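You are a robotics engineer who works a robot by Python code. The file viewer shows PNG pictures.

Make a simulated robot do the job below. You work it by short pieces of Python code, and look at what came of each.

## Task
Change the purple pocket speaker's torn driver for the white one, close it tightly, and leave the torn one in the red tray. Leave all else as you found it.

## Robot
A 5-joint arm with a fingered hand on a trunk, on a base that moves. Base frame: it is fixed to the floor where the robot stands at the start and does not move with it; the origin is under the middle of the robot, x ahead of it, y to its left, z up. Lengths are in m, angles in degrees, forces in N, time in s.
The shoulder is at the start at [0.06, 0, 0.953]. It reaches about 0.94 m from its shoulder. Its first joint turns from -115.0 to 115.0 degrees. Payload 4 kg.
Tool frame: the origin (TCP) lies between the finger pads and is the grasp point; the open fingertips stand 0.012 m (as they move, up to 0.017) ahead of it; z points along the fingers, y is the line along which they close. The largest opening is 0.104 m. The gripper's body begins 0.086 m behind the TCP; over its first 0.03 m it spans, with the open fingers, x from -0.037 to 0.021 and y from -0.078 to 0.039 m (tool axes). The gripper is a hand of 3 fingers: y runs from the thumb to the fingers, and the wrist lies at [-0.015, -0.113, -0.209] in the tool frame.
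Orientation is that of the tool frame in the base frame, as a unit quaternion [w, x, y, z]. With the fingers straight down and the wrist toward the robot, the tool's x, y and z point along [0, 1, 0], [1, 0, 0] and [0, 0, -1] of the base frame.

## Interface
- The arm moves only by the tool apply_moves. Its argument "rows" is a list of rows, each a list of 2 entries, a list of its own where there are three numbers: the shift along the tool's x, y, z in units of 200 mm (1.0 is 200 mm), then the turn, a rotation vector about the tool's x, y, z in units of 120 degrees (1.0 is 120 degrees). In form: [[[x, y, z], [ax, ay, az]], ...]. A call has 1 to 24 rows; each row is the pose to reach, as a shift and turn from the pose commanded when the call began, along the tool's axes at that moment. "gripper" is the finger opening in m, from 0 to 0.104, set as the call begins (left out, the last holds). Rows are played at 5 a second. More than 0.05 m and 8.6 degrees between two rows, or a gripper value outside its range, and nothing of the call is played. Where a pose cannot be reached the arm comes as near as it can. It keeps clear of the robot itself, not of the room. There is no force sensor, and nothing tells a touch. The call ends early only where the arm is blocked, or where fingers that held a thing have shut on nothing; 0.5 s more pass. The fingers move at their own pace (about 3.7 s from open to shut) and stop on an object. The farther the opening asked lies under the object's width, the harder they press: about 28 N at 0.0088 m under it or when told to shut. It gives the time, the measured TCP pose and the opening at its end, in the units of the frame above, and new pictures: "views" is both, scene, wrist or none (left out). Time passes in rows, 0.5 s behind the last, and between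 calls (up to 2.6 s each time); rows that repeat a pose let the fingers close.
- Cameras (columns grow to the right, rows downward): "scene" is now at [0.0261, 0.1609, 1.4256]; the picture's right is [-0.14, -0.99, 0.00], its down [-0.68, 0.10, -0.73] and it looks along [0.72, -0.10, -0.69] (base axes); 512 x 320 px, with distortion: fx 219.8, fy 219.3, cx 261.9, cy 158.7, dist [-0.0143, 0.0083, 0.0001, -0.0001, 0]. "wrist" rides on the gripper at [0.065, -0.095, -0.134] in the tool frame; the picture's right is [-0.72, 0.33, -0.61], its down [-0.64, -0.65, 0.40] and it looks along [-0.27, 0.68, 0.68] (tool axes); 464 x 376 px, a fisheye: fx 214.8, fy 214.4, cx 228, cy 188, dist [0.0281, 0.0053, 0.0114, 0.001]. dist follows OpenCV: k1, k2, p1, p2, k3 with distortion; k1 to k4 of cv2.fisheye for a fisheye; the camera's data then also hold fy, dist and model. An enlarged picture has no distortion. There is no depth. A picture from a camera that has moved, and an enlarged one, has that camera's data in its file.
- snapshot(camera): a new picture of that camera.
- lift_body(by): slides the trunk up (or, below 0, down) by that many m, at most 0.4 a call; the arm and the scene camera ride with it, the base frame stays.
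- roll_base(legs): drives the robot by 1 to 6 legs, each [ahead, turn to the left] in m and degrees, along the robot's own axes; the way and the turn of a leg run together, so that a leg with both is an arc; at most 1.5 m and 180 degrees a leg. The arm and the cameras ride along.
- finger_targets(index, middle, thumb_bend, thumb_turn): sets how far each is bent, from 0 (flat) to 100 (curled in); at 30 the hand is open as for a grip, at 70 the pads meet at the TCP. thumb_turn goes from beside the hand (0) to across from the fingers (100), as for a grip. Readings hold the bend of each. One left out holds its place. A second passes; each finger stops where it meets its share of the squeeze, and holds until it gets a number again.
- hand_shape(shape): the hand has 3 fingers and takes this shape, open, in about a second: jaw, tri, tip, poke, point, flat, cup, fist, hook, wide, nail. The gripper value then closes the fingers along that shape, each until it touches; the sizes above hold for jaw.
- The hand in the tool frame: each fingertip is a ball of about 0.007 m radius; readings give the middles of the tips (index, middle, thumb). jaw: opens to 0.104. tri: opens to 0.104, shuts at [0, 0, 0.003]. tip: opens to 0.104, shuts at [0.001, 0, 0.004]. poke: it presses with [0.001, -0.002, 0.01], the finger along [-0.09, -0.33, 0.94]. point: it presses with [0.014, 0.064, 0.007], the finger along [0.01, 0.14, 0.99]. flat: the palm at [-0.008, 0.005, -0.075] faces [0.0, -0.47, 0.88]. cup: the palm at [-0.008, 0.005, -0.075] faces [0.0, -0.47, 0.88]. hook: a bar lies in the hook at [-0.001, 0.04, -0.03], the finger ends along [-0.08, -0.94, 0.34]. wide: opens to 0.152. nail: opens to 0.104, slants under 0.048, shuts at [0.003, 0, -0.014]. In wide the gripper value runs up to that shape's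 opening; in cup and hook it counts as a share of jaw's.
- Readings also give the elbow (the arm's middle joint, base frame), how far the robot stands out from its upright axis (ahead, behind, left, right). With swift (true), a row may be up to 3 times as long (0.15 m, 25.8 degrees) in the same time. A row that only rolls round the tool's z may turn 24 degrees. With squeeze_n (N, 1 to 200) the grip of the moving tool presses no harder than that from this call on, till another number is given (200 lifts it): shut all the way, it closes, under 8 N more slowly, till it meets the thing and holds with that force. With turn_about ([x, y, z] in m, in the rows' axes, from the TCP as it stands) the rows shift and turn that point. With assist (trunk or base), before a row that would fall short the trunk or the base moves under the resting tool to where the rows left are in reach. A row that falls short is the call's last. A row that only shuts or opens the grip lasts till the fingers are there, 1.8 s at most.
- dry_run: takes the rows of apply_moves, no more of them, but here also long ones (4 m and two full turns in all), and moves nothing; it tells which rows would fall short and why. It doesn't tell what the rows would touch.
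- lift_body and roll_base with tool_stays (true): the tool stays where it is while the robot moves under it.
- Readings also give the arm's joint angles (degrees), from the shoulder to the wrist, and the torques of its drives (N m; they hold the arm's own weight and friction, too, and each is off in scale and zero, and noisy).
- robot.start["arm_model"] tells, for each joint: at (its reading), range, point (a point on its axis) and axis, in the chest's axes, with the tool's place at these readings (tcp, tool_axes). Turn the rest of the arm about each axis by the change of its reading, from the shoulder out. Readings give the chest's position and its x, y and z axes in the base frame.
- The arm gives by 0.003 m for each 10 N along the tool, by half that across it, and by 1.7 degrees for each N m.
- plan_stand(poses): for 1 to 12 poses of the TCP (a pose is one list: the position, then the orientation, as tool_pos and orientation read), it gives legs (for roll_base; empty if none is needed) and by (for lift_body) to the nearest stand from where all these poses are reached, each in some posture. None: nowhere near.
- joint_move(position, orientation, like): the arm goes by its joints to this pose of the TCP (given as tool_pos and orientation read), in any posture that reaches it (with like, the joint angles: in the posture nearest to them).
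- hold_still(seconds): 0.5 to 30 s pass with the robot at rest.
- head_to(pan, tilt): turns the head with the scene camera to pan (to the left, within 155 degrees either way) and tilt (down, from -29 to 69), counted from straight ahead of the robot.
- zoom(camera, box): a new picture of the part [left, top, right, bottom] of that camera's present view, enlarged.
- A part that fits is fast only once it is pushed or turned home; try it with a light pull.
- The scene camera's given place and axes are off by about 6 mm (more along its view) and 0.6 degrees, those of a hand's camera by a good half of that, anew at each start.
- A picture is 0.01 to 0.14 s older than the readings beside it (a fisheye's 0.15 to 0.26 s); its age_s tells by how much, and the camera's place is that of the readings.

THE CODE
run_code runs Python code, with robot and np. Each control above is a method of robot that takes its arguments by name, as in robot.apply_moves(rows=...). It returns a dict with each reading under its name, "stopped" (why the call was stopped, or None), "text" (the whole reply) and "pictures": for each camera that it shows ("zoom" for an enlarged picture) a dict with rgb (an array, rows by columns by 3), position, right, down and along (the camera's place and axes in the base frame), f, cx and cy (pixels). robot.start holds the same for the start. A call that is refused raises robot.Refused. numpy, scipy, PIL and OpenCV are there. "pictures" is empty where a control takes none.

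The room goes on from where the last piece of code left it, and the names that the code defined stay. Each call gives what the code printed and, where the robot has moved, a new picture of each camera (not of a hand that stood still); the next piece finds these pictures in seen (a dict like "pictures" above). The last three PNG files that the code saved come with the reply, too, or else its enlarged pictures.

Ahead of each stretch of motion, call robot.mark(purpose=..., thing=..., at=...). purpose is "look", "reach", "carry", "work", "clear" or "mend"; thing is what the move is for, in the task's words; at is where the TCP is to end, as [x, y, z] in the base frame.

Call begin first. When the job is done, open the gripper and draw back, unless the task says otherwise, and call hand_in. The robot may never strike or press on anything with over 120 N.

Request:
begin()

```text
The code runs in /workdir/runs/start0.
time_s: 0.0
tool_pos: [0.4443, 0.0223, 0.9559]
orientation: [-0.003, 0.705, 0.709, 0.004]
finger_gap: 0.1036
shape: jaw
bend: [30.0, 30.0, 30.0, 97.0]
fingertips: [[0.0068, 0.0573, 0.0027], [-0.0103, 0.0591, 0.0039], [-0.0009, -0.0583, 0.0028]]
joint angles: [-0.9, -16.9, 0.0, 133.3, 0.0, 26.6, 0.8]
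joint torques: [0.19, -3.94, 0.46, -10.62, -0.11, -1.09, 0.02]
elbow: [-0.0019, 0.0028, 1.289]
trunk travel left (down, up): [-0.466, 0.524]
robot x, y, heading: [-0.0006, 0.0023, 0.1]
stands out: [0.521, 0.286, 0.326, 0.326]
chest position: [-0.0, -0.0007, 0.9535]
chest axes: [[1.0, 0.0, 0.0], [0.0, 1.0, -0.0001], [0.0, 0.0001, 1.0]]
head pan, tilt: [-8.0, 43.2]
at 0 s; pictures: scene, wrist
```

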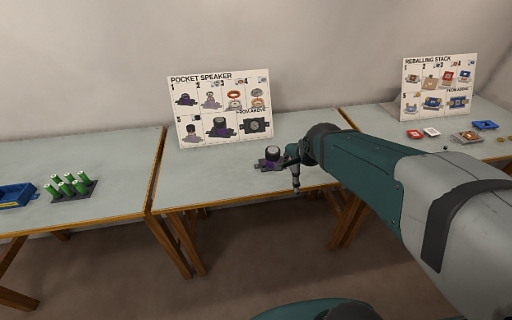

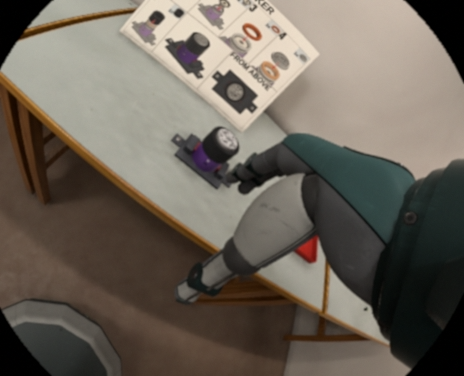

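```python
from PIL import Image
import cv2, json
print(robot.start.keys())
print(robot.start['arm_model'])
def save(p,name,scale=1):
    im=Image.fromarray(np.asarray(p['rgb']).astype(np.uint8))
    if scale!=1: im=im.resize((int(im.width*scale),int(im.height*scale)),Image.LANCZOS)
    im.save(name)
r=robot.zoom(camera='scene',box=[160,62,280,152])
z=r['pictures']['zoom']; print({k:v for k,v in z.items() if k!='rgb'}, z['rgb'].shape); save(z,'card.png',2)
r=robot.zoom(camera='scene',box=[235,125,320,185])
z=r['pictures']['zoom']; save(z,'spk.png',2)
r=robot.zoom(camera='wrist',box=[160,110,260,200])
z=r['pictures']['zoom']; save(z,'spkw.png',2)
```

```text
dict_keys(['stopped', 'text', 'time_s', 'tool_pos', 'orientation', 'finger_gap', 'shape', 'bend', 'fingertips', 'joint angles', 'joint torques', 'elbow', 'trunk travel left (down, up)', 'robot x, y, heading', 'stands out', 'chest position', 'chest axes', 'head pan, tilt', 'pictures', 'arm_model'])
{'at': [-0.93, -16.93, 0.0, 133.35, 0.0, 26.58, 0.76], 'range': [[-112.0, 112.0], [-18.0, 155.0], [0.0, 0.0], [2.0, 147.0], [0.0, 0.0], [-115.0, 115.0], [-172.0, 172.0]], 'point': [[0.06, -0.0001, -0.1019], [0.06, -0.0001, -0.0019], [0.0304, -0.0006, 0.0955], [-0.0031, -0.0011, 0.3336], [0.1152, 0.0008, 0.3166], [0.3311, 0.0043, 0.2093], [0.3732, 0.005, 0.1534]], 'axis': [[0.0, 0.0001, -1.0], [-0.0162, 0.9999, 0.0001], [0.0, 0.0, 0.0], [-0.0162, 0.9999, 0.0001], [0.0, 0.0, 0.0], [-0.0162, 0.9999, 0.0001], [0.6018, 0.0098, -0.7986]], 'slides': [False, False, False, False, False, False, False], 'tcp': [0.4445, 0.0217, 0.0002], 'tool_axes': [[-0.0056, 1.0, 0.0081], [1.0, 0.0056, 0.0], [0.0, 0.0081, -1.0]]}
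{'position': array([0.0261, 0.1609, 1.4256]), 'right': array([-1.388e-01, -9.903e-01,  1.000e-04]), 'down': array([-0.6785,  0.095 , -0.7284]), 'along': array([ 0.7214, -0.1011, -0.6851]), 'f': 775.3, 'cx': 404.4, 'cy': 343.5, 'age_s': 0.029} (320, 512, 3)
at 0 s; pictures: card.png, spk.png, spkw.png
```

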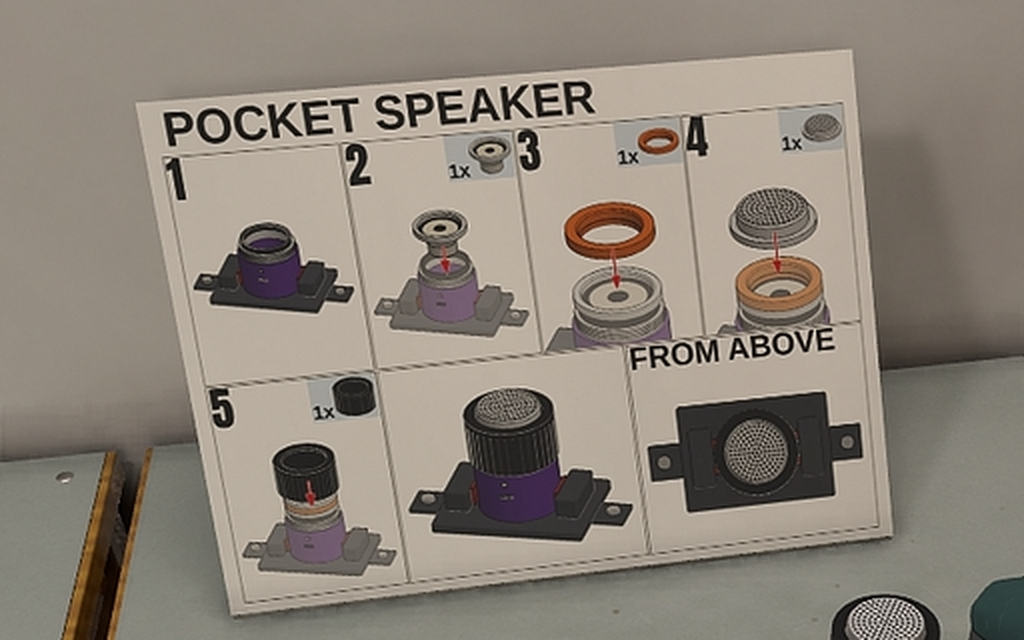

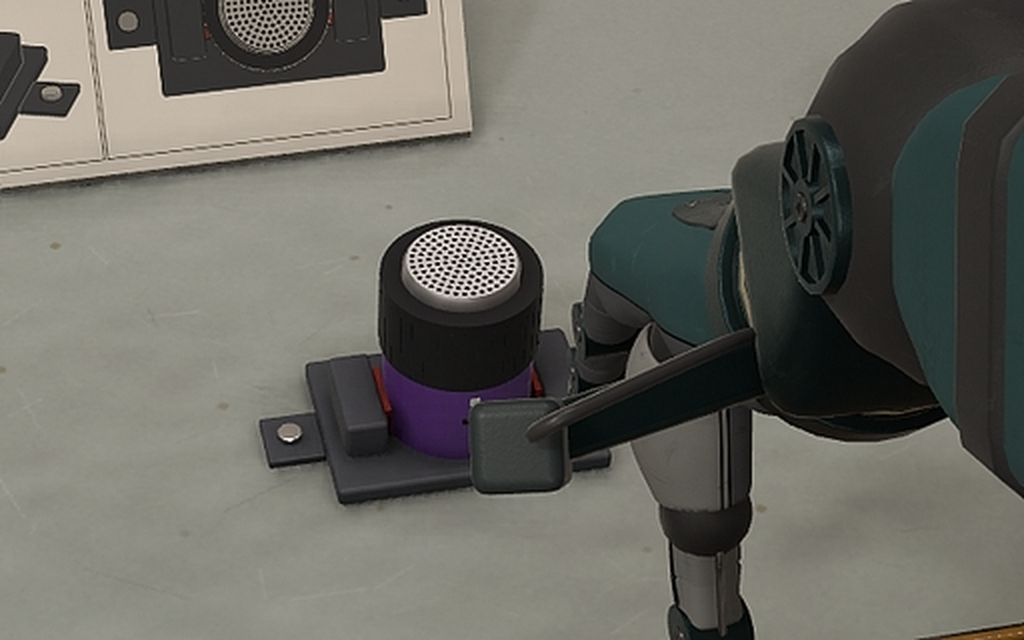

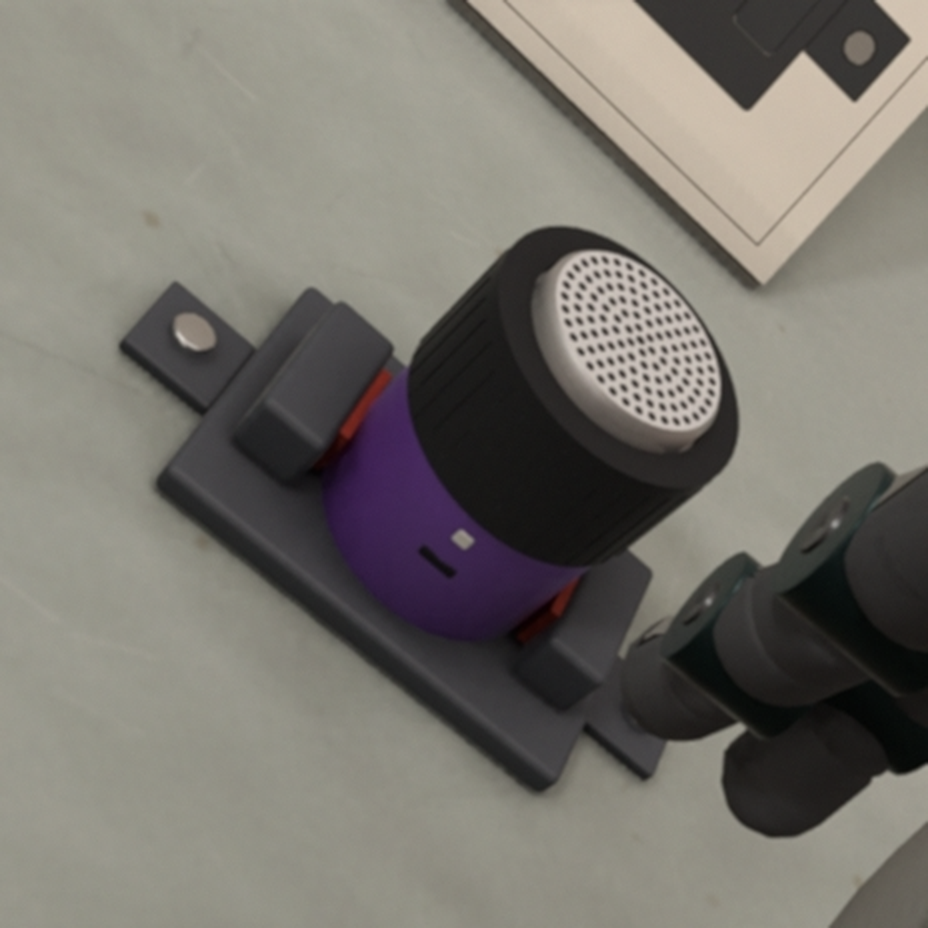

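```python
def Z(cam,box,name=None,scale=2):
    z=robot.zoom(camera=cam,box=box)['pictures']['zoom']
    if name: save(z,name,scale)
    return z
a=Z('scene',[196,76,250,112],'a.png')
b=Z('scene',[222,74,276,114],'b.png')
c=Z('wrist',[260,190,380,310],'c.png')
```

```text
at 0 s; pictures: a.png, b.png, c.png
```

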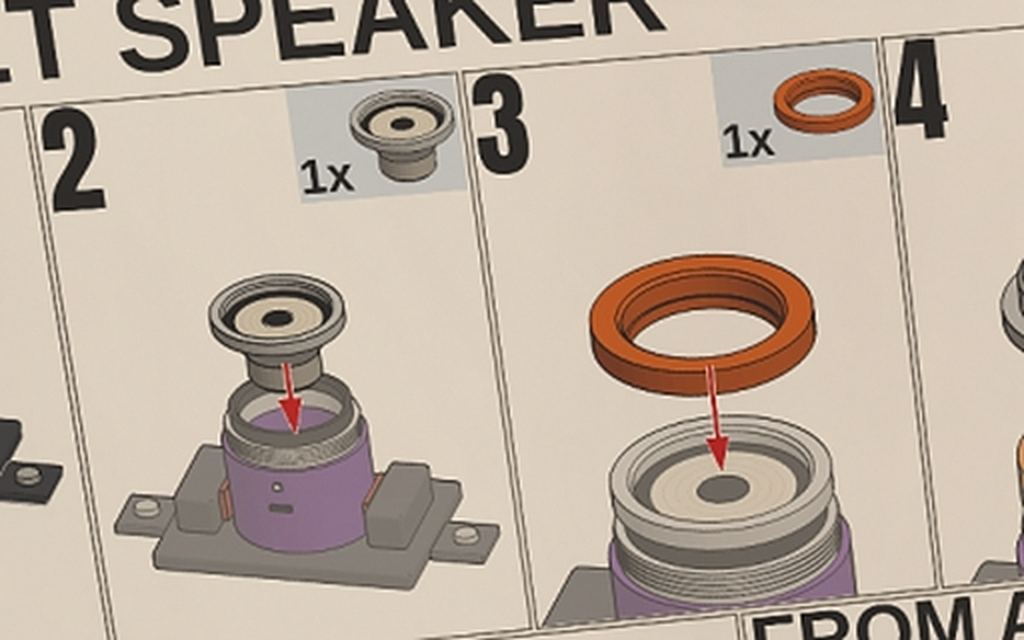

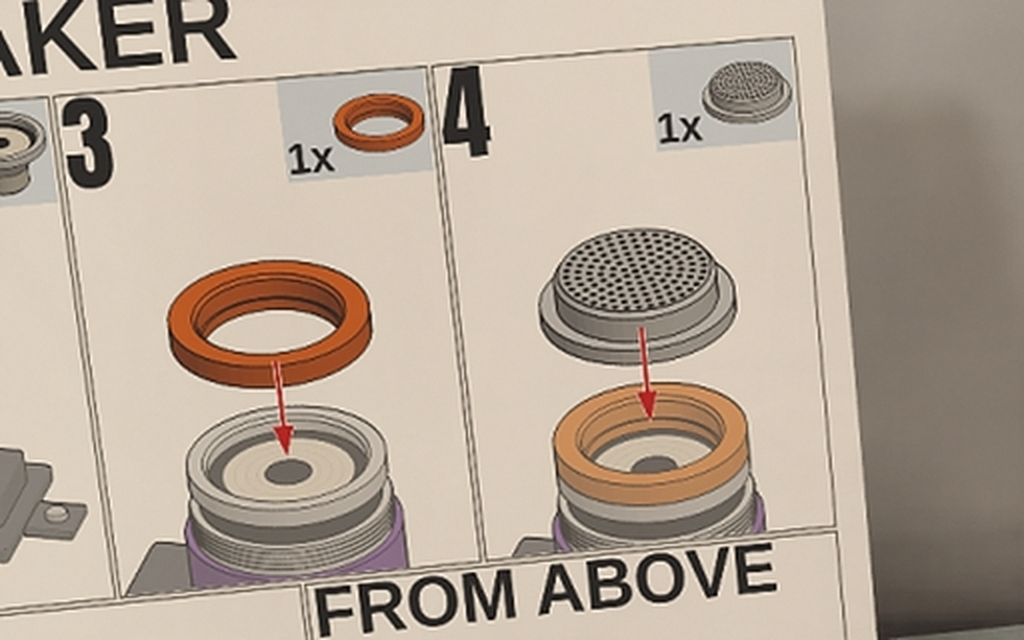

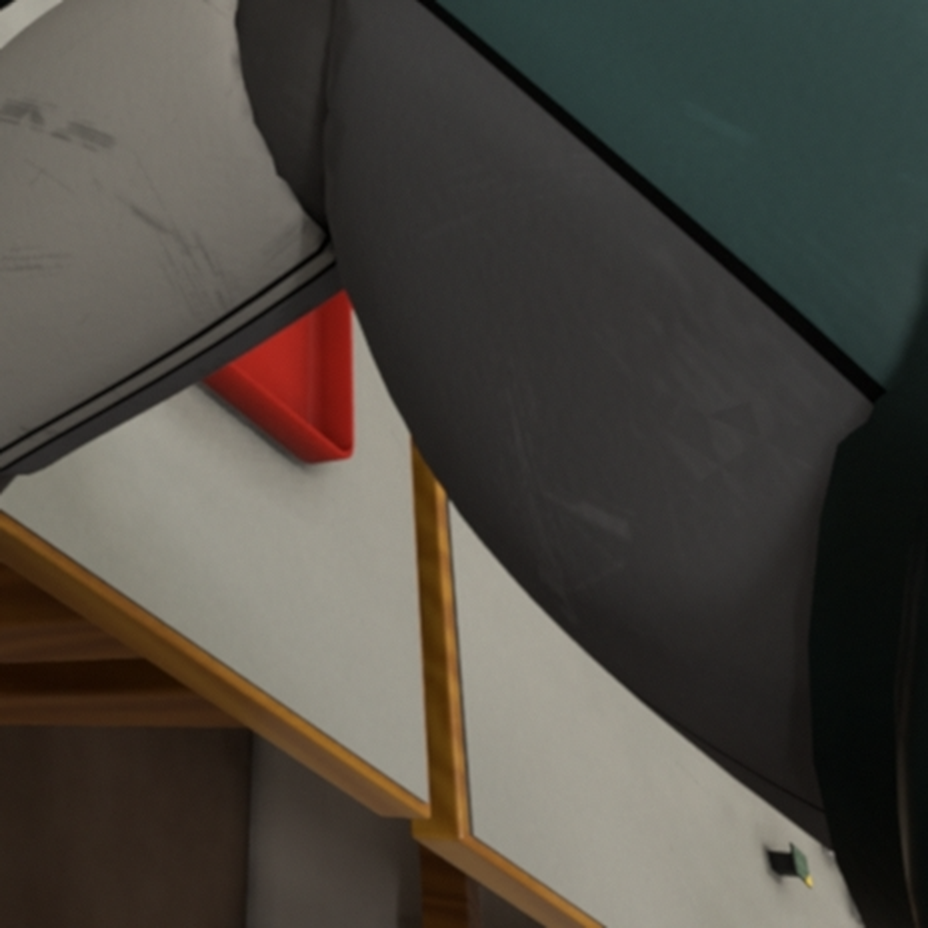

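```python
from scipy.spatial.transform import Rotation as Rot
from scipy.optimize import least_squares
np.set_printoptions(precision=4,suppress=True,linewidth=160)
def ray(z,u,v,s=2):
    # pixel of an s-times upscaled picture
    u=(u+0.5)/s-0.5; v=(v+0.5)/s-0.5
    d=np.array(z['along'])+np.array(z['right'])*(u-z['cx'])/z['f']+np.array(z['down'])*(v-z['cy'])/z['f']
    return np.array(z['position']),d/np.linalg.norm(d)
def proj(z,P,s=2):
    P=np.atleast_2d(P)-np.array(z['position'])
    w=P@np.array(z['along'])
    u=z['cx']+z['f']*(P@np.array(z['right']))/w; v=z['cy']+z['f']*(P@np.array(z['down']))/w
    return np.stack([(u+0.5)*s-0.5,(v+0.5)*s-0.5],1)
def tri(*rays):
    A=np.zeros((3,3));b=np.zeros(3)
    for o,d in rays:
        M=np.eye(3)-np.outer(d,d);A+=M;b+=M@o
    p=np.linalg.solve(A,b)
    return p,[round(float(np.linalg.norm(np.cross(p-o,d))),4) for o,d in rays]
def onz(z,u,v,h,s=2):
    o,d=ray(z,u,v,s); return o+d*(h-o[2])/d[2]
s0=Z('scene',[235,125,320,185]); w0=Z('wrist',[160,110,260,200])
print({k:v for k,v in w0.items() if k!='rgb'})
for n,a,b in [('grille',(461,261),(636,341)),('bolt',(289,431),(196,331)),('corner',(340,492),(160,481)),('led',(475,402),(462,539)),('card',(471,131),(763,284)),('tabc',(268,462),(122,344))]:
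    print(n,tri(ray(s0,*a),ray(w0,*b)))
a=Z('scene',[176,112,240,152],'a.png')
b=Z('scene',[320,95,440,175],'b.png')
c=Z('wrist',[200,100,380,260],'c.png')
```

```text
{'position': array([0.3486, 0.085 , 1.0911]), 'right': array([ 0.3304, -0.7221,  0.6077]), 'down': array([-0.6487, -0.6415, -0.4095]), 'along': array([ 0.6855, -0.2589, -0.6805]), 'f': 933.7, 'cx': 317.9, 'cy': 387.9, 'age_s': 0.244}
grille (array([0.5979, 0.0475, 0.9195]), [0.0056, 0.0056])
bolt (array([0.5701, 0.1038, 0.8797]), [0.0003, 0.0003])
corner (array([0.5337, 0.092 , 0.8872]), [0.0008, 0.0008])
led (array([0.4605, 0.0669, 0.9901]), [0.0028, 0.0028])
card (array([0.7725, 0.0114, 0.8368]), [0.007, 0.007])
tabc (array([0.5688, 0.1112, 0.8677]), [0.0005, 0.0005])
at 0 s; pictures: a.png, b.png, c.png
```

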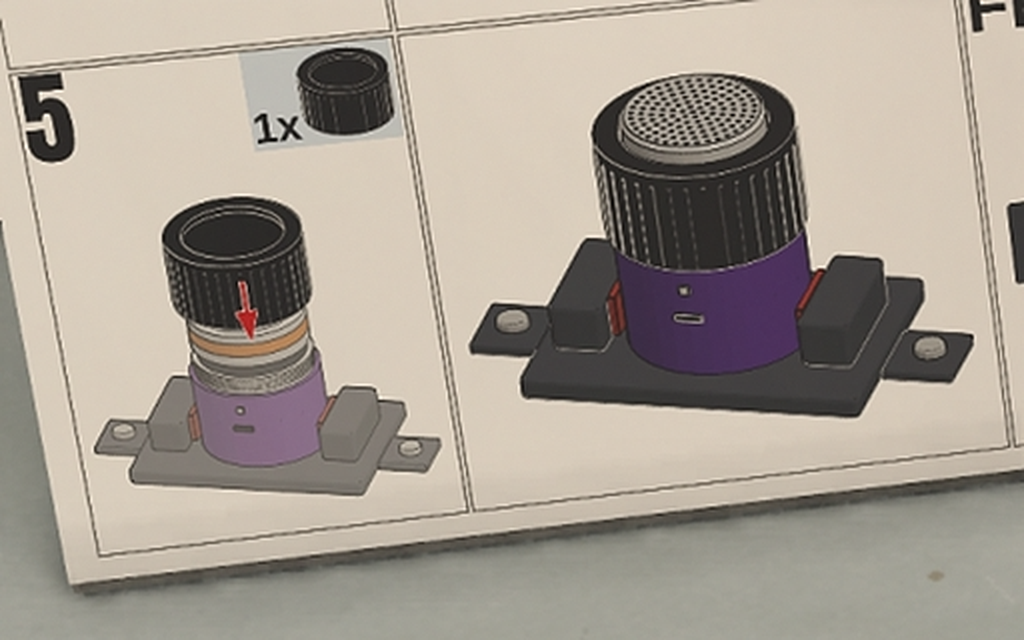

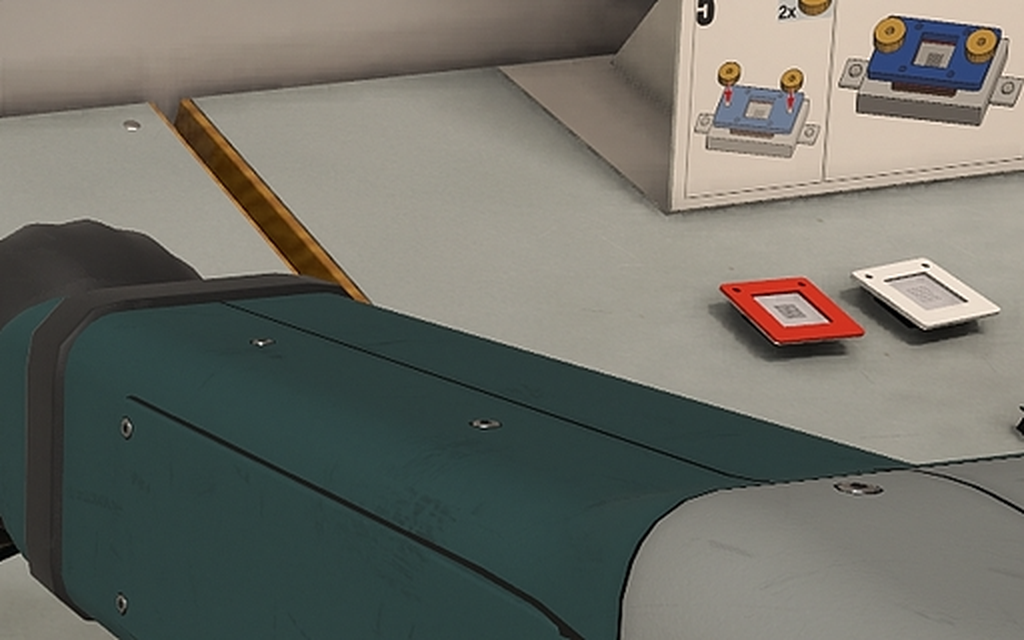

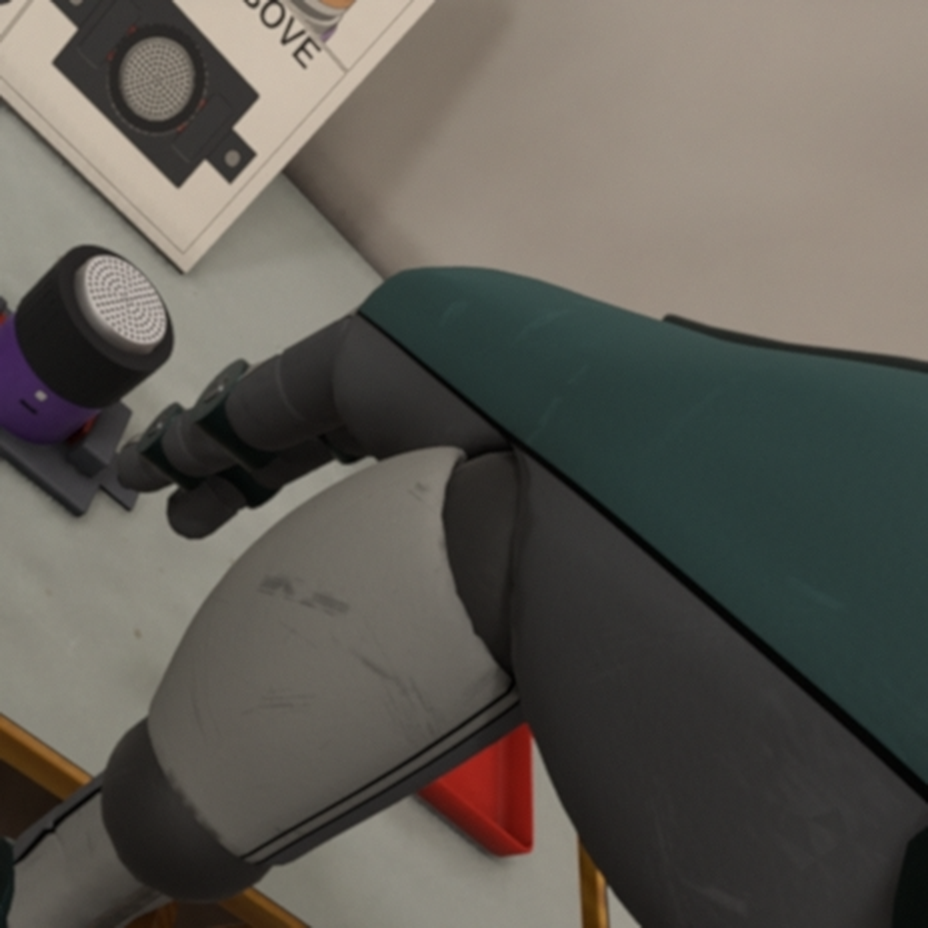

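```python
from scipy.ndimage import map_coordinates, gaussian_filter
AM=robot.start['arm_model']; JI=[0,1,3,5,6]
Q0=np.array(AM['at'])[JI]; JR=np.array(AM['range'])[JI]
CH=np.array(robot.start['chest position'])
def q2R(q): return Rot.from_quat([q[1],q[2],q[3],q[0]]).as_matrix()
def R2q(R): q=Rot.from_matrix(R).as_quat(); return [q[3],q[0],q[1],q[2]]
def fk(q):
    R=np.eye(3);t=np.zeros(3)
    for k,j in enumerate(JI):
        a=np.array(AM['axis'][j]);a/=np.linalg.norm(a);p=np.array(AM['point'][j])
        Rj=Rot.from_rotvec(a*np.radians(q[k]-Q0[k])).as_matrix()
        t=t+R@(p-Rj@p);R=R@Rj
    T=Rot.from_matrix(np.array(AM['tool_axes']).T).as_matrix()
    return R@np.array(AM['tcp'])+t+CH,R@T
print(fk(Q0), robot.start['tool_pos'], q2R(robot.start['orientation']))
p,R=fk(Q0)
AX=R.T@np.array(AM['axis'][6]); WR=R.T@(np.array(AM['point'][5])+CH-p)
print('roll axis in tool',AX,'wrist',WR)
def circ(c,r,a0=0,a1=360,n=60):
    a=np.radians(np.linspace(a0,a1,n)); return np.array(c)+r*np.stack([np.cos(a),np.sin(a),0*a],1)
def overlay(z,curves,name,s=2):
    im=np.array(Image.fromarray(np.asarray(z['rgb']).astype(np.uint8)).resize((z['rgb'].shape[1]*s,z['rgb'].shape[0]*s),Image.LANCZOS))
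    cols=[(0,255,0),(255,0,0),(0,255,255),(255,255,0),(255,0,255),(0,128,255)]
    for i,C in enumerate(curves):
        for u,v in proj(z,C,s):
            if abs(u)<5000 and abs(v)<5000: cv2.circle(im,(int(round(u*16)),int(round(v*16))),16,cols[i%6],-1,cv2.LINE_AA,4)
    Image.fromarray(im).save(name)
def gam(z,name,g=0.5,s=2):
    im=(255*(np.asarray(z['rgb'])/255.)**g).astype(np.uint8)
    Image.fromarray(im).resize((im.shape[1]*s,im.shape[0]*s),Image.LANCZOS).save(name)
s1=Z('scene',[250,142,298,174]); w1=Z('wrist',[178,118,250,190])
gam(s1,'a.png');gam(w1,'b.png'); print(s1['f'],w1['f'],s0['f'])
```

```text
(array([0.4445, 0.021 , 0.9537]), array([[-0.0056,  1.    , -0.    ],
       [ 1.    ,  0.0056,  0.0081],
       [ 0.0081,  0.    , -1.    ]])) [0.4443, 0.0223, 0.9559] [[-0.0057  1.      0.0014]
 [ 0.9999  0.0057  0.0099]
 [ 0.0099  0.0014 -0.9999]]
roll axis in tool [-0.      0.6018  0.7986] wrist [-0.0151 -0.1135 -0.2092]
2190.2 1315.2 1167.1
at 0 s; pictures: a.png, b.png
```

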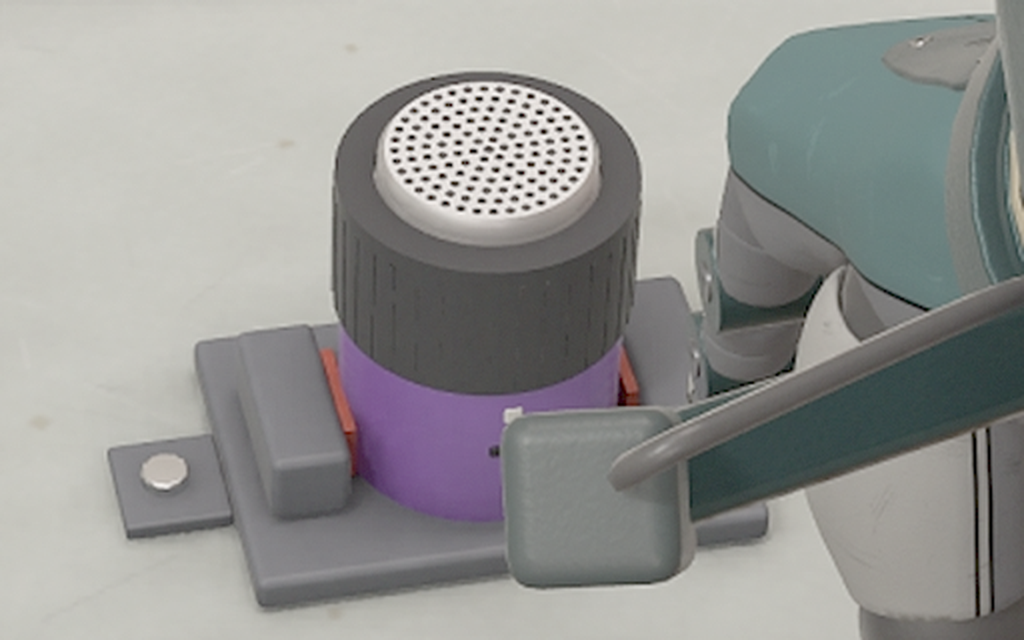

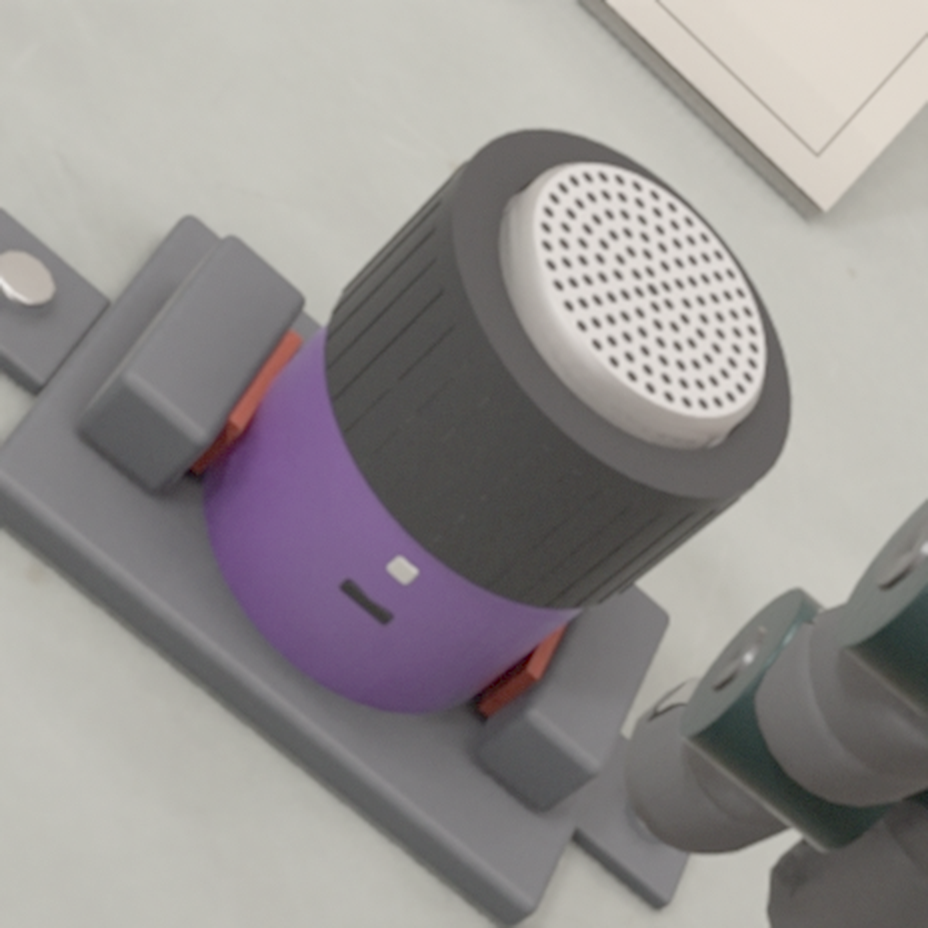

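```python
def corr(z,c,frame):
    # c: 6 offsets (pos, rotvec) given in axes `frame`
    z=dict(z); D=Rot.from_rotvec(frame@np.asarray(c[3:6])).as_matrix()
    z['position']=np.array(z['position'])+frame@np.asarray(c[:3])
    for k in('right','down','along'): z[k]=D@np.array(z[k])
    return z
def cdist(z,pts,c,r,s=2):
    C=proj(z,circ(c,r,n=361),s); out=[]
    for p in pts:
        i=np.argmin(((C[:-1]-p)**2).sum(1)); t=C[(i+1)%360]-C[(i-1)%360]; t/=np.linalg.norm(t)
        d=np.array(p)-C[i]; out.append(t[0]*d[1]-t[1]*d[0])
    return np.array(out)
R0=q2R(robot.start['orientation'])
ob={'s':dict(top=[(334,170),(487,71),(641,172),(490,273),(380,244),(600,240),(380,99),(600,103)],bot=[(340,325),(400,376),(480,395),(560,382),(620,340)],
  g=[(384,150),(490,81),(595,152),(490,219)],gb=[(375,175),(490,246),(601,175)],pb=[(360,472),(410,509),(475,521)]),
 'w':dict(top=[(530,129),(455,215),(500,360),(600,462),(700,497),(790,410),(760,305),(620,152),(480,150)],bot=[(325,360),(345,440),(400,525),(480,587),(560,607)],
  g=[(590,164),(530,230),(580,345),(700,420),(765,350),(700,225)],gb=[(501,250),(560,380),(690,448)],pb=[(205,510),(250,618),(330,690),(420,712)])}
def res(x):
    cx,cy,zt,r,h,hg,rg,rgb,hp,rp=x[:10]; out=[]
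    for k,z,c,F,sg in(('s',s1,x[10:16],np.eye(3),1),('w',w1,x[16:22],R0,.6)):
        zz=corr(z,c,F);o=ob[k]
        out+=[cdist(zz,o['top'],[cx,cy,zt],r)/1.5,cdist(zz,o['bot'],[cx,cy,zt-h],r)/1.5,cdist(zz,o['g'],[cx,cy,zt+hg],rg)/1.5,cdist(zz,o['gb'],[cx,cy,zt],rgb)/1.5,cdist(zz,o['pb'],[cx,cy,zt-hp],rp)/1.5]
        out+=[c[:3]/(0.005*sg),c[3:]/(0.007*sg)]
        pts={'s':[(164,470)],'w':[(27,277)]}[k]
        out+=[(proj(zz,x[22:25])[0]-pts[0])/1.5]
        z2=corr({'s':s0,'w':w0}[k],c,F)
        out+=[(proj(z2,x[25:28])[0]-{'s':(471,133),'w':(763,286)}[k])/1.5]
        out+=[(proj(z2,[x[28],x[29],x[27]])[0]-{'s':(269,467),'w':(121,348)}[k])/1.5]
    return np.concatenate(out)
x0=np.r_[0.6,0.047,0.91,0.027,0.033,0.005,0.018,0.02,0.07,0.025,np.zeros(12),0.57,0.1,0.85,0.77,0.01,0.83,0.57,0.11]
sol=least_squares(res,x0,x_scale=0.01); sd=np.sqrt(np.diag(np.linalg.inv(sol.jac.T@sol.jac)))
print(sol.x,sol.cost,len(sol.fun));print(sd)
```

```text
[ 0.6492  0.0416  0.8756  0.0294  0.0316  0.005   0.0202  0.0217  0.0684  0.0275  0.0004  0.0046 -0.0008  0.0022 -0.0033  0.0062 -0.0016 -0.0001 -0.0003
  0.0028 -0.0079  0.0011  0.6445  0.1058  0.8076  0.8255  0.0048  0.801   0.6331  0.1145] 21.777276738867577 74
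[0.0056 0.0031 0.0048 0.0004 0.0004 0.0002 0.0003 0.0003 0.0011 0.0006 0.0042 0.0033 0.0042 0.0034 0.0035 0.0042 0.0027 0.0028 0.0028 0.0028 0.0024 0.0037
 0.0061 0.003  0.006  0.0089 0.0037 0.0062 0.0061 0.003 ]
at 0 s; pictures: none, as the robot has not moved
```

```python
ft=np.array(robot.start['fingertips']); P0=np.array(robot.start['tool_pos'])
def ball(z,c,r=0.007,n=40):
    d=c-np.array(z['position']);d/=np.linalg.norm(d);e1=np.cross(d,z['down']);e1/=np.linalg.norm(e1);e2=np.cross(d,e1)
    a=np.linspace(0,2*np.pi,n);return c+r*(np.outer(np.cos(a),e1)+np.outer(np.sin(a),e2))
wt0=Z('wrist',[165,255,225,315]); wf0=Z('wrist',[210,150,270,210]); st0=Z('scene',[276,174,316,199])
for z,n in((wt0,'a.png'),(wf0,'b.png'),(st0,'c.png')):
    zz=dict(z);zz['rgb']=255*(z['rgb']/255.)**0.6
    overlay(zz,[ball(z,P0+R0@f) for f in ft],n)
r=robot.snapshot(camera='wrist');print(r['text'])
```

```text
taken
at 0 s; pictures: a.png, b.png, c.png
```

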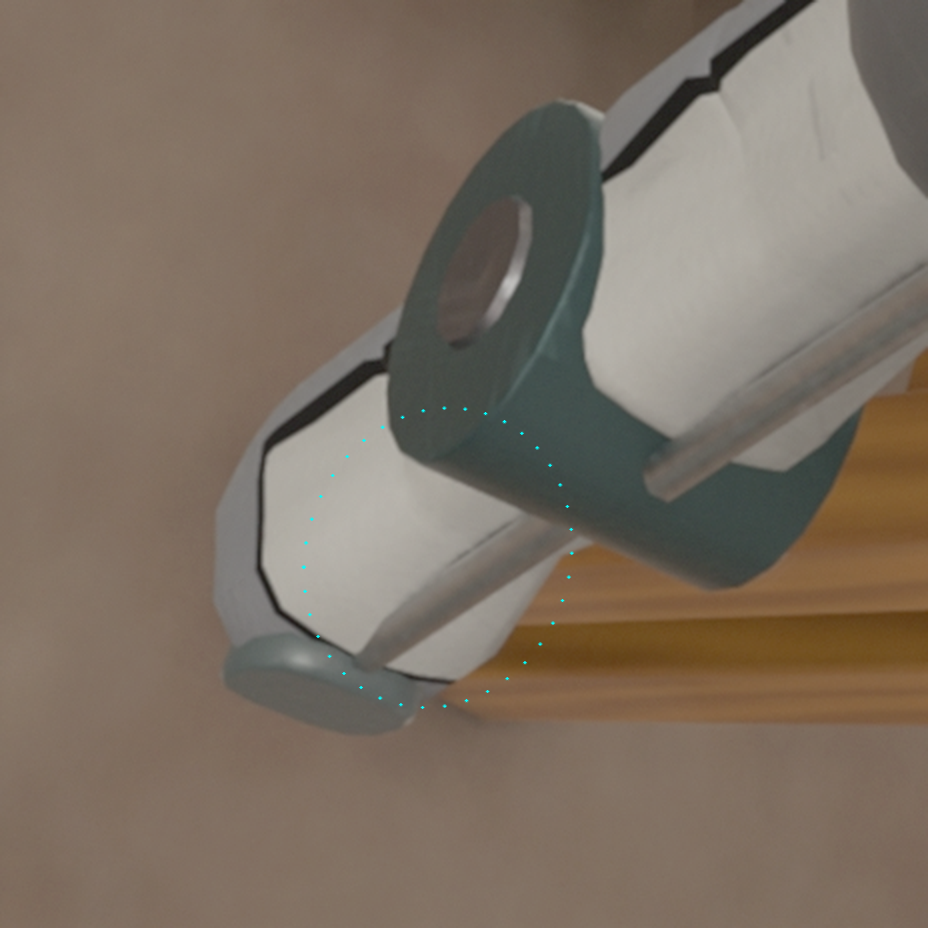

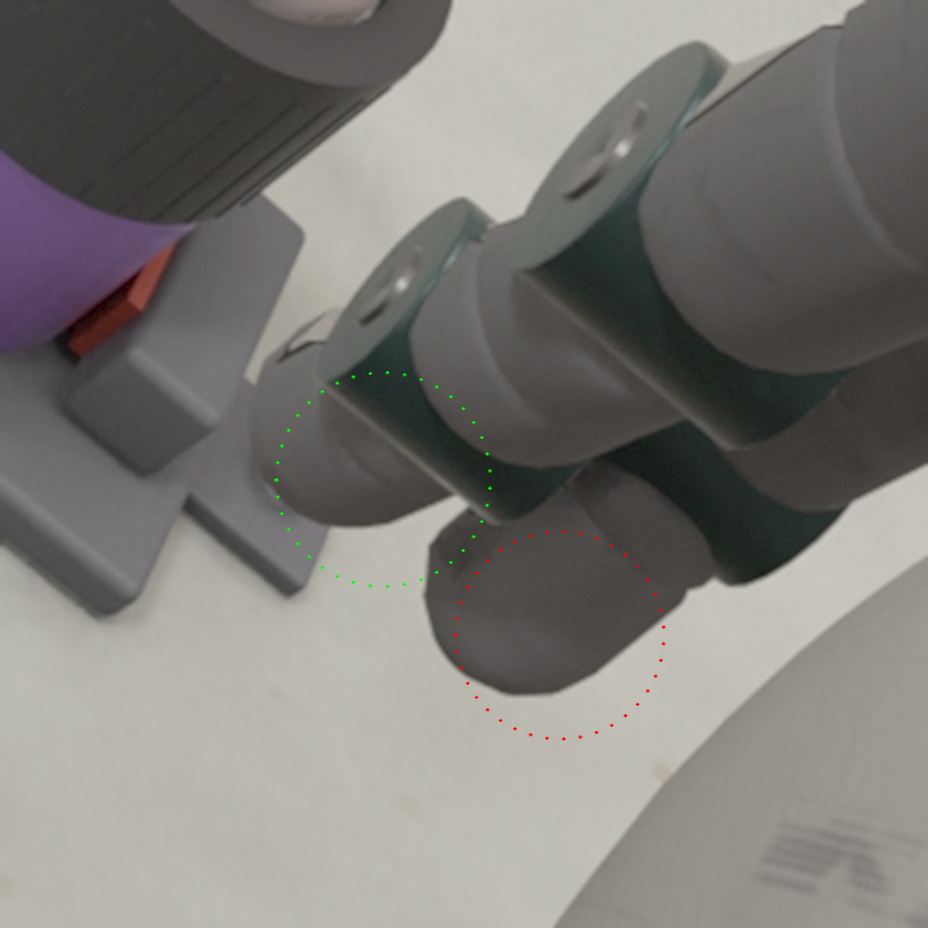

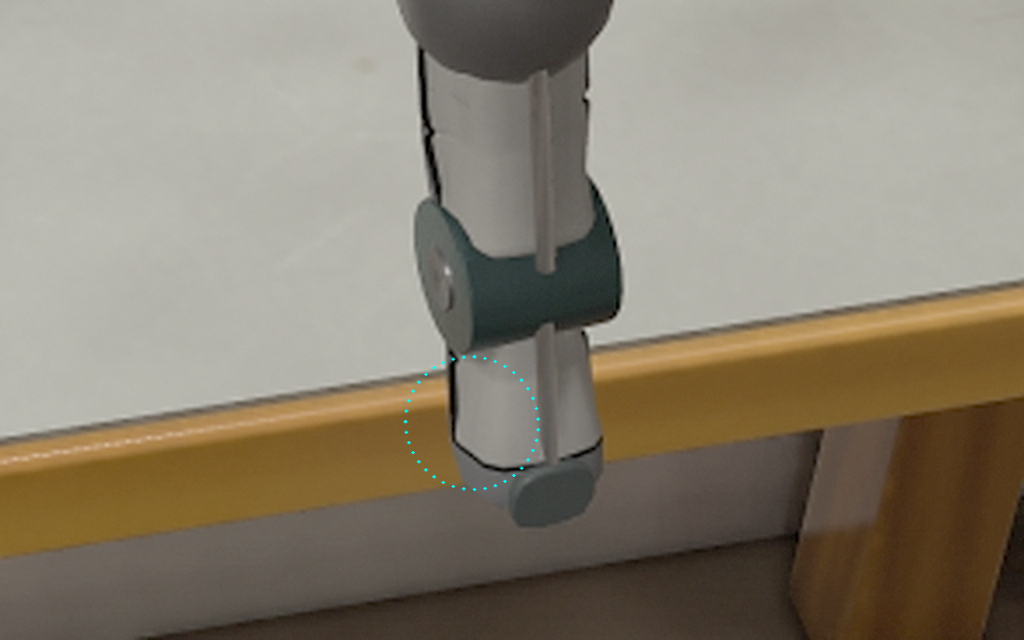

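```python
SH=np.array([0.06,0.0])
def Rz(a): return Rot.from_euler('z',a,degrees=True).as_matrix()
def Rrel(th,ps):
    t,p=np.radians([th,ps])
    y=np.array([np.cos(t)*np.cos(p),np.cos(t)*np.sin(p),-np.sin(t)]); z0=np.array([-np.sin(t)*np.cos(p),-np.sin(t)*np.sin(p),-np.cos(t)]); x0=np.array([-np.sin(p),np.cos(p),0])
    A=AX[2]*z0[1];B=AX[2]*x0[1];C=AX[1]*y[1]
    b=np.arcsin(-C/np.hypot(A,B))-np.arctan2(A,B)
    z=np.cos(b)*z0+np.sin(b)*x0
    return np.stack([np.cross(y,z),y,z],1),np.degrees(b)
def pose(C,th=0,ps=0,ct=(0,0,0)):
    Rr,b=Rrel(th,ps); C=np.array(C,float); yaw=np.degrees(np.arctan2(C[1]-SH[1],C[0]-SH[0]))
    for i in range(30):
        R=Rz(yaw)@Rr; P=C-R@np.array(ct); W=P+R@WR; yaw=np.degrees(np.arctan2(W[1]-SH[1],W[0]-SH[0]))
    return P,R
cmd=[np.array([0.4444,0.0217,0.9555]),None]; cmd[1]=pose(cmd[0])[1]
def mkrows(poses):
    P,R=cmd
    return [[(R.T@(p-P)/0.2).tolist(),(np.degrees(Rot.from_matrix(R.T@r).as_rotvec())/120).tolist()] for p,r in poses]
for th in (0,17,20,23,28):
    print(th,[round(Rrel(th,p)[1],1) for p in (15,20,25,30,35,40,45)])
# general fit
class BA:
    def __init__(s): s.p={};s.pri={};s.f=[]
    def add(s,n,v,sd=None):
        s.p[n]=np.atleast_1d(np.array(v,float))
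        if sd is not None: s.pri[n]=(s.p[n].copy(),np.array(sd,float))
    def solve(s,show=None):
        ks=list(s.p);ix=np.cumsum([0]+[len(s.p[k]) for k in ks])
        un=lambda x:{k:x[ix[i]:ix[i+1]] for i,k in enumerate(ks)}
        def r(x):
            p=un(x);return np.concatenate([np.ravel(f(p)) for n,f in s.f]+[(p[k]-m)/sd for k,(m,sd) in s.pri.items()])
        so=least_squares(r,np.concatenate([s.p[k] for k in ks]),x_scale=0.01,loss='soft_l1',f_scale=2,max_nfev=30)
        s.p=un(so.x);s.sd=un(np.sqrt(np.diag(np.linalg.pinv(so.jac.T@so.jac))))
        print('cost',round(so.cost,1),len(so.fun),{n:round(float(np.sqrt(np.mean(np.ravel(f(s.p))**2))),1) for n,f in s.f})
        for k in (show or ks): print(k,s.p[k],'+-',s.sd[k])
B=BA()
B.add('cs',np.zeros(6),[.005]*3+[.007]*3);B.add('cw',np.zeros(6),[.003]*3+[.004]*3)
B.add('c',[0.649,0.042]);B.add('zt',0.876);B.add('r',.0294);B.add('h',.0316);B.add('hg',.005);B.add('rg',.0202);B.add('rgb',.0217);B.add('hp',.0684);B.add('rp',.0275)
B.add('bolt',[.6445,.1058,.8076]);B.add('tz',.801);B.add('card',[.8255,.005]);B.add('tab',[.633,.1145])
CAMR=R0.T@np.stack([w0['right'],w0['down'],w0['along']],1)
def toolR(z): return np.stack([z['right'],z['down'],z['along']],1)@CAMR.T
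def cc(z,p=None):
    p=p or B.p
    return corr(z,p['cs'],np.eye(3)) if z['position'][0]<0.2 else corr(z,p['cw'],toolR(z))
def spk_circ(p):
    cx,cy=p['c'];zt=p['zt'][0]
    return dict(top=([cx,cy,zt],p['r'][0]),bot=([cx,cy,zt-p['h'][0]],p['r'][0]),g=([cx,cy,zt+p['hg'][0]],p['rg'][0]),gb=([cx,cy,zt],p['rgb'][0]),pb=([cx,cy,zt-p['hp'][0]],p['rp'][0]))
def add_spk(n,z,o,sg=1.5):
    B.f.append((n,lambda p:np.concatenate([cdist(cc(z,p),o[k],*spk_circ(p)[k]) for k in o])/sg))
def add_pt(n,z,fn,uv,sg=1.5):
    B.f.append((n,lambda p:(proj(cc(z,p),fn(p))[0]-uv)/sg))
add_spk('s1',s1,ob['s']);add_spk('w1',w1,ob['w'])
add_pt('b',s1,lambda p:p['bolt'],(164,470));add_pt('bw',w1,lambda p:p['bolt'],(27,277))
add_pt('c',s0,lambda p:np.r_[p['card'],p['tz']],(471,133));add_pt('cw',w0,lambda p:np.r_[p['card'],p['tz']],(763,286))
add_pt('t',s0,lambda p:np.r_[p['tab'],p['tz']],(269,467));add_pt('tw',w0,lambda p:np.r_[p['tab'],p['tz']],(121,348))
FT=np.array([[0.0063,0.0585,0.003],[-0.0107,0.059,0.004],[-0.0003,-0.0593,0.0023]])
add_pt('fi',wf0,lambda p:P0+R0@FT[0],(356,420),12);add_pt('fm',wf0,lambda p:P0+R0@FT[1],(532,592),12);add_pt('ft',wt0,lambda p:P0+R0@FT[2],(365,545),20);add_pt('fts',st0,lambda p:P0+R0@FT[2],(528,440),8)
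B.solve()
print(onz(cc(seen['scene'] if 'seen' in globals() and seen else s0),0,0,0.8))
P,R=pose([0.63,0.04,0.95],20,-30)
print(robot.dry_run(rows=mkrows([(P,R)]))['text'])
```

```text
0 [np.float64(-11.6), np.float64(-15.9), np.float64(-20.6), np.float64(-25.8), np.float64(-31.8), np.float64(-39.2), np.float64(-48.9)]
17 [np.float64(-6.6), np.float64(-9.0), np.float64(-11.7), np.float64(-14.6), np.float64(-18.1), np.float64(-22.2), np.float64(-27.5)]
20 [np.float64(-5.7), np.float64(-7.7), np.float64(-10.0), np.float64(-12.5), np.float64(-15.4), np.float64(-18.8), np.float64(-23.2)]
23 [np.float64(-4.7), np.float64(-6.4), np.float64(-8.2), np.float64(-10.3), np.float64(-12.6), np.float64(-15.4), np.float64(-18.9)]
28 [np.float64(-3.0), np.float64(-4.1), np.float64(-5.3), np.float64(-6.6), np.float64(-8.1), np.float64(-9.8), np.float64(-11.9)]
cost 20.6 82 {'s1': 0.8, 'w1': 0.8, 'b': 0.1, 'bw': 0.0, 'c': 0.9, 'cw': 0.6, 't': 0.9, 'tw': 0.5, 'fi': 0.2, 'fm': 0.2, 'ft': 0.3, 'fts': 0.3}
cs [-0.0001  0.0029 -0.0004  0.0018 -0.0026  0.0072] +- [0.003  0.0026 0.0039 0.0036 0.0031 0.0036]
cw [-0.0034  0.0012  0.0019  0.0032 -0.0082  0.0012] +- [0.0009 0.0011 0.0013 0.0029 0.0028 0.0034]
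c [0.6522 0.0396] +- [0.0039 0.0011]
zt [0.8721] +- [0.003]
r [0.0295] +- [0.0003]
h [0.0318] +- [0.0004]
hg [0.0051] +- [0.0002]
rg [0.0204] +- [0.0002]
rgb [0.0218] +- [0.0003]
hp [0.0688] +- [0.001]
rp [0.0276] +- [0.0006]
bolt [0.6475 0.1041 0.8038] +- [0.0044 0.001  0.0042]
tz [0.7969] +- [0.0044]
card [0.8296 0.0026] +- [0.0068 0.0019]
tab [0.6361 0.1128] +- [0.0043 0.001 ]
[5.624  4.3359 0.8   ]
every row is in reach
fingertips at the last pose, as now bent (base frame): [[0.68, 0.017, 0.929], [0.672, 0.003, 0.924], [0.582, 0.066, 0.969]]
at 0 s; pictures: scene, wrist
```

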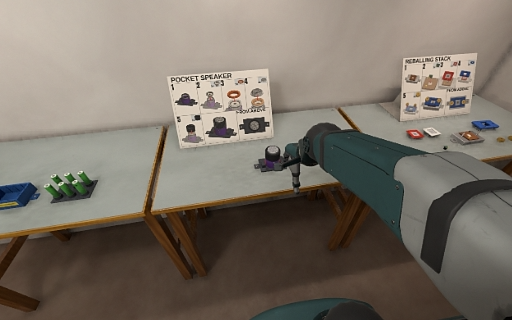

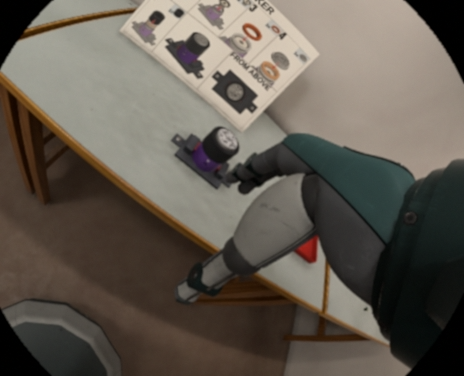

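```python
LOG=[]
st=dict(C=cmd[0].copy(),th=0.,ps=0.,ct=np.zeros(3))
def play(poses,**kw):
    r=robot.apply_moves(rows=mkrows(poses),**kw)
    cmd[0],cmd[1]=poses[-1]
    e=np.array(r['tool_pos'])-cmd[0]; er=np.degrees(Rot.from_matrix(q2R(r['orientation'])@cmd[1].T).as_rotvec())
    LOG.append((cmd[0].copy(),cmd[1].copy(),{k:v for k,v in r.items() if k!='pictures'}))
    print('t',r['time_s'],'stop',r['stopped'],'pos',r['tool_pos'],'err mm',(e*1000).round(1),'deg',er.round(2),'gap',r['finger_gap'],'bend',r['bend'])
    global last; last=r
    return r
def ease(n):
    s=np.arange(1,n+1)/n; return 0.7*(3*s**2-2*s**3)+0.3*s
def bez(pts,s):
    pts=[np.array(p,float) for p in pts]
    while len(pts)>1: pts=[a+(b-a)*s for a,b in zip(pts[:-1],pts[1:])]
    return pts[0]
def path(C,th=None,ps=None,ct=None,via=(),n=None,win=(0,1),v=0.03):
    th=st['th'] if th is None else th; ps=st['ps'] if ps is None else ps; ct=st['ct'] if ct is None else np.array(ct,float)
    pts=[st['C']]+list(via)+[C]
    for m in ([n] if n else range(2,25)):
        out=[]
        for s in ease(m):
            w=np.clip((s-win[0])/(win[1]-win[0]),0,1)
            out.append(pose(bez(pts,s),st['th']+(th-st['th'])*w,st['ps']+(ps-st['ps'])*w,st['ct']+(ct-st['ct'])*w))
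        al=[tuple(cmd)]+out
        dp=max(np.linalg.norm(a[0]-b[0]) for a,b in zip(al[:-1],al[1:])); da=max(np.degrees(Rot.from_matrix(a[1].T@b[1]).magnitude()) for a,b in zip(al[:-1],al[1:]))
        if dp<v and da<8.0: break
    return out,dict(C=np.array(C,float),th=th,ps=ps,ct=ct)
def go(C,th=None,ps=None,ct=None,via=(),n=None,win=(0,1),v=0.03,**kw):
    out,new=path(C,th,ps,ct,via,n,win,v); r=play(out,**kw); st.update(new); return r
CTR=np.array([-0.0013,0,0.009])
Ch=[0.652,0.040,0.925]
robot.mark(purpose='reach',thing="purple pocket speaker's screw ring",at=pose(Ch,22,-35,CTR)[0].tolist())
r=go(Ch,22,-35,CTR,via=[[0.63,0.038,0.96]])
print(r['text'])
z=robot.snapshot(camera='wrist')['pictures']['wrist'];print(z['position'],q2R(r['orientation']).T@(z['position']-np.array(r['tool_pos'])),R0.T@(w0['position']-P0))
```

```text
t 3.4 stop None pos [0.6534, 0.036, 0.9348] err mm [-0.9 -1.4  1.4] deg [ 0.01 -0.18 -0.46] gap 0.1035 bend [30.0, 30.0, 30.0, 97.0]
time_s: 3.4
tool_pos: [0.6534, 0.036, 0.9348]
orientation: [-0.221, 0.876, 0.429, 0.017]
finger_gap: 0.1035
shape: jaw
bend: [30.0, 30.0, 30.0, 97.0]
fingertips: [[0.0068, 0.0573, 0.0027], [-0.0103, 0.0591, 0.0039], [-0.0009, -0.0583, 0.0028]]
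joint angles: [-0.1, 26.5, 0.0, 82.3, 0.0, 52.0, 42.2]
joint torques: [0.16, -14.2, 0.23, -10.21, -0.11, -0.81, -0.06]
elbow: [0.2456, 0.0002, 1.2417]
joints allow a turn about the tool's z of: [0.0, 0.0]
trunk travel left (down, up): [-0.466, 0.524]
robot x, y, heading: [-0.0006, 0.0023, 0.1]
stands out: [0.717, 0.286, 0.326, 0.326]
chest position: [-0.0, -0.0008, 0.9535]
chest axes: [[1.0, 0.0, 0.0], [0.0, 1.0, 0.0], [0.0, 0.0, 1.0]]
head pan, tilt: [-8.0, 43.2]
[0.645  0.0803 1.1047] [ 0.0649 -0.0933 -0.1341] [ 0.0646 -0.0951 -0.1347]
at 3 s; pictures: scene, wrist
```

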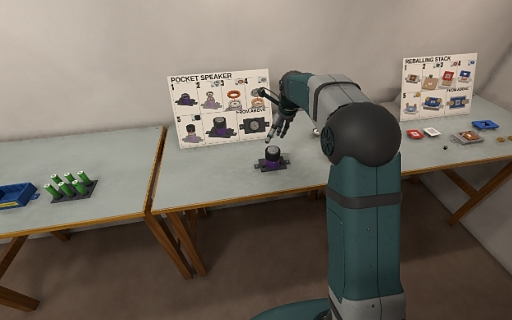

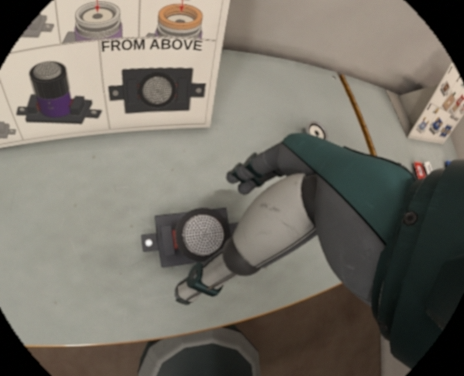

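```python
CAMP=np.array([0.065,-0.095,-0.134])
def tool_from_cam(z=None):
    z=z or robot.snapshot(camera='wrist')['pictures']['wrist']; R=toolR(z); return np.array(z['position'])-R@CAMP,R
print(tool_from_cam(w0)[0],tool_from_cam()[0],cmd[0],fk(np.array(last['joint angles'])[JI])[0])
print(np.degrees(Rot.from_matrix(tool_from_cam()[1]@cmd[1].T).as_rotvec()),np.degrees(Rot.from_matrix(R0@pose(P0)[1].T).as_rotvec()))
def rawpix(cam,P):
    z=robot.snapshot(camera=cam)['pictures'][cam]; z=cc(z)
    d=np.array(P)-z['position'];X=np.array([d@z['right'],d@z['down'],d@z['along']])
    if cam=='wrist':
        rr=np.hypot(X[0],X[1]);t=np.arctan2(rr,X[2]);k=[0.0281,0.0053,0.0114,0.001];td=t*(1+k[0]*t**2+k[1]*t**4+k[2]*t**6+k[3]*t**8)
        return np.array([228+214.8*td*X[0]/rr,188+214.4*td*X[1]/rr]),np.linalg.norm(d)
    return np.array([261.9+219.8*X[0]/X[2],158.7+219.3*X[1]/X[2]]),X[2]
def look(cam,P,half=0.05,name=None,g=0.6):
    uv,d=rawpix(cam,P);h=half/d*217;w=h*(1.6 if cam=='scene' else 1)
    W,H=(512,320) if cam=='scene' else (464,376)
    z=Z(cam,[float(max(0,uv[0]-w)),float(max(0,uv[1]-h)),float(min(W,uv[0]+w)),float(min(H,uv[1]+h))])
    if name: gam(z,name,g)
    return z
w2=look('wrist',[0.652,0.06,0.85],0.06,'a.png'); s2=look('scene',[0.652,0.04,0.84],0.055,'b.png'); wd=Z('wrist',[290,108,338,156]);gam(wd,'c.png')
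```

```text
[0.4441 0.0219 0.9566] [0.6543 0.0355 0.9341] [0.6543 0.0374 0.9334] [0.6548 0.0351 0.9322]
[ 0.1837 -0.135  -0.7565] [ 0.568  -0.0757 -0.7532]
at 3 s; pictures: a.png, b.png, c.png
```

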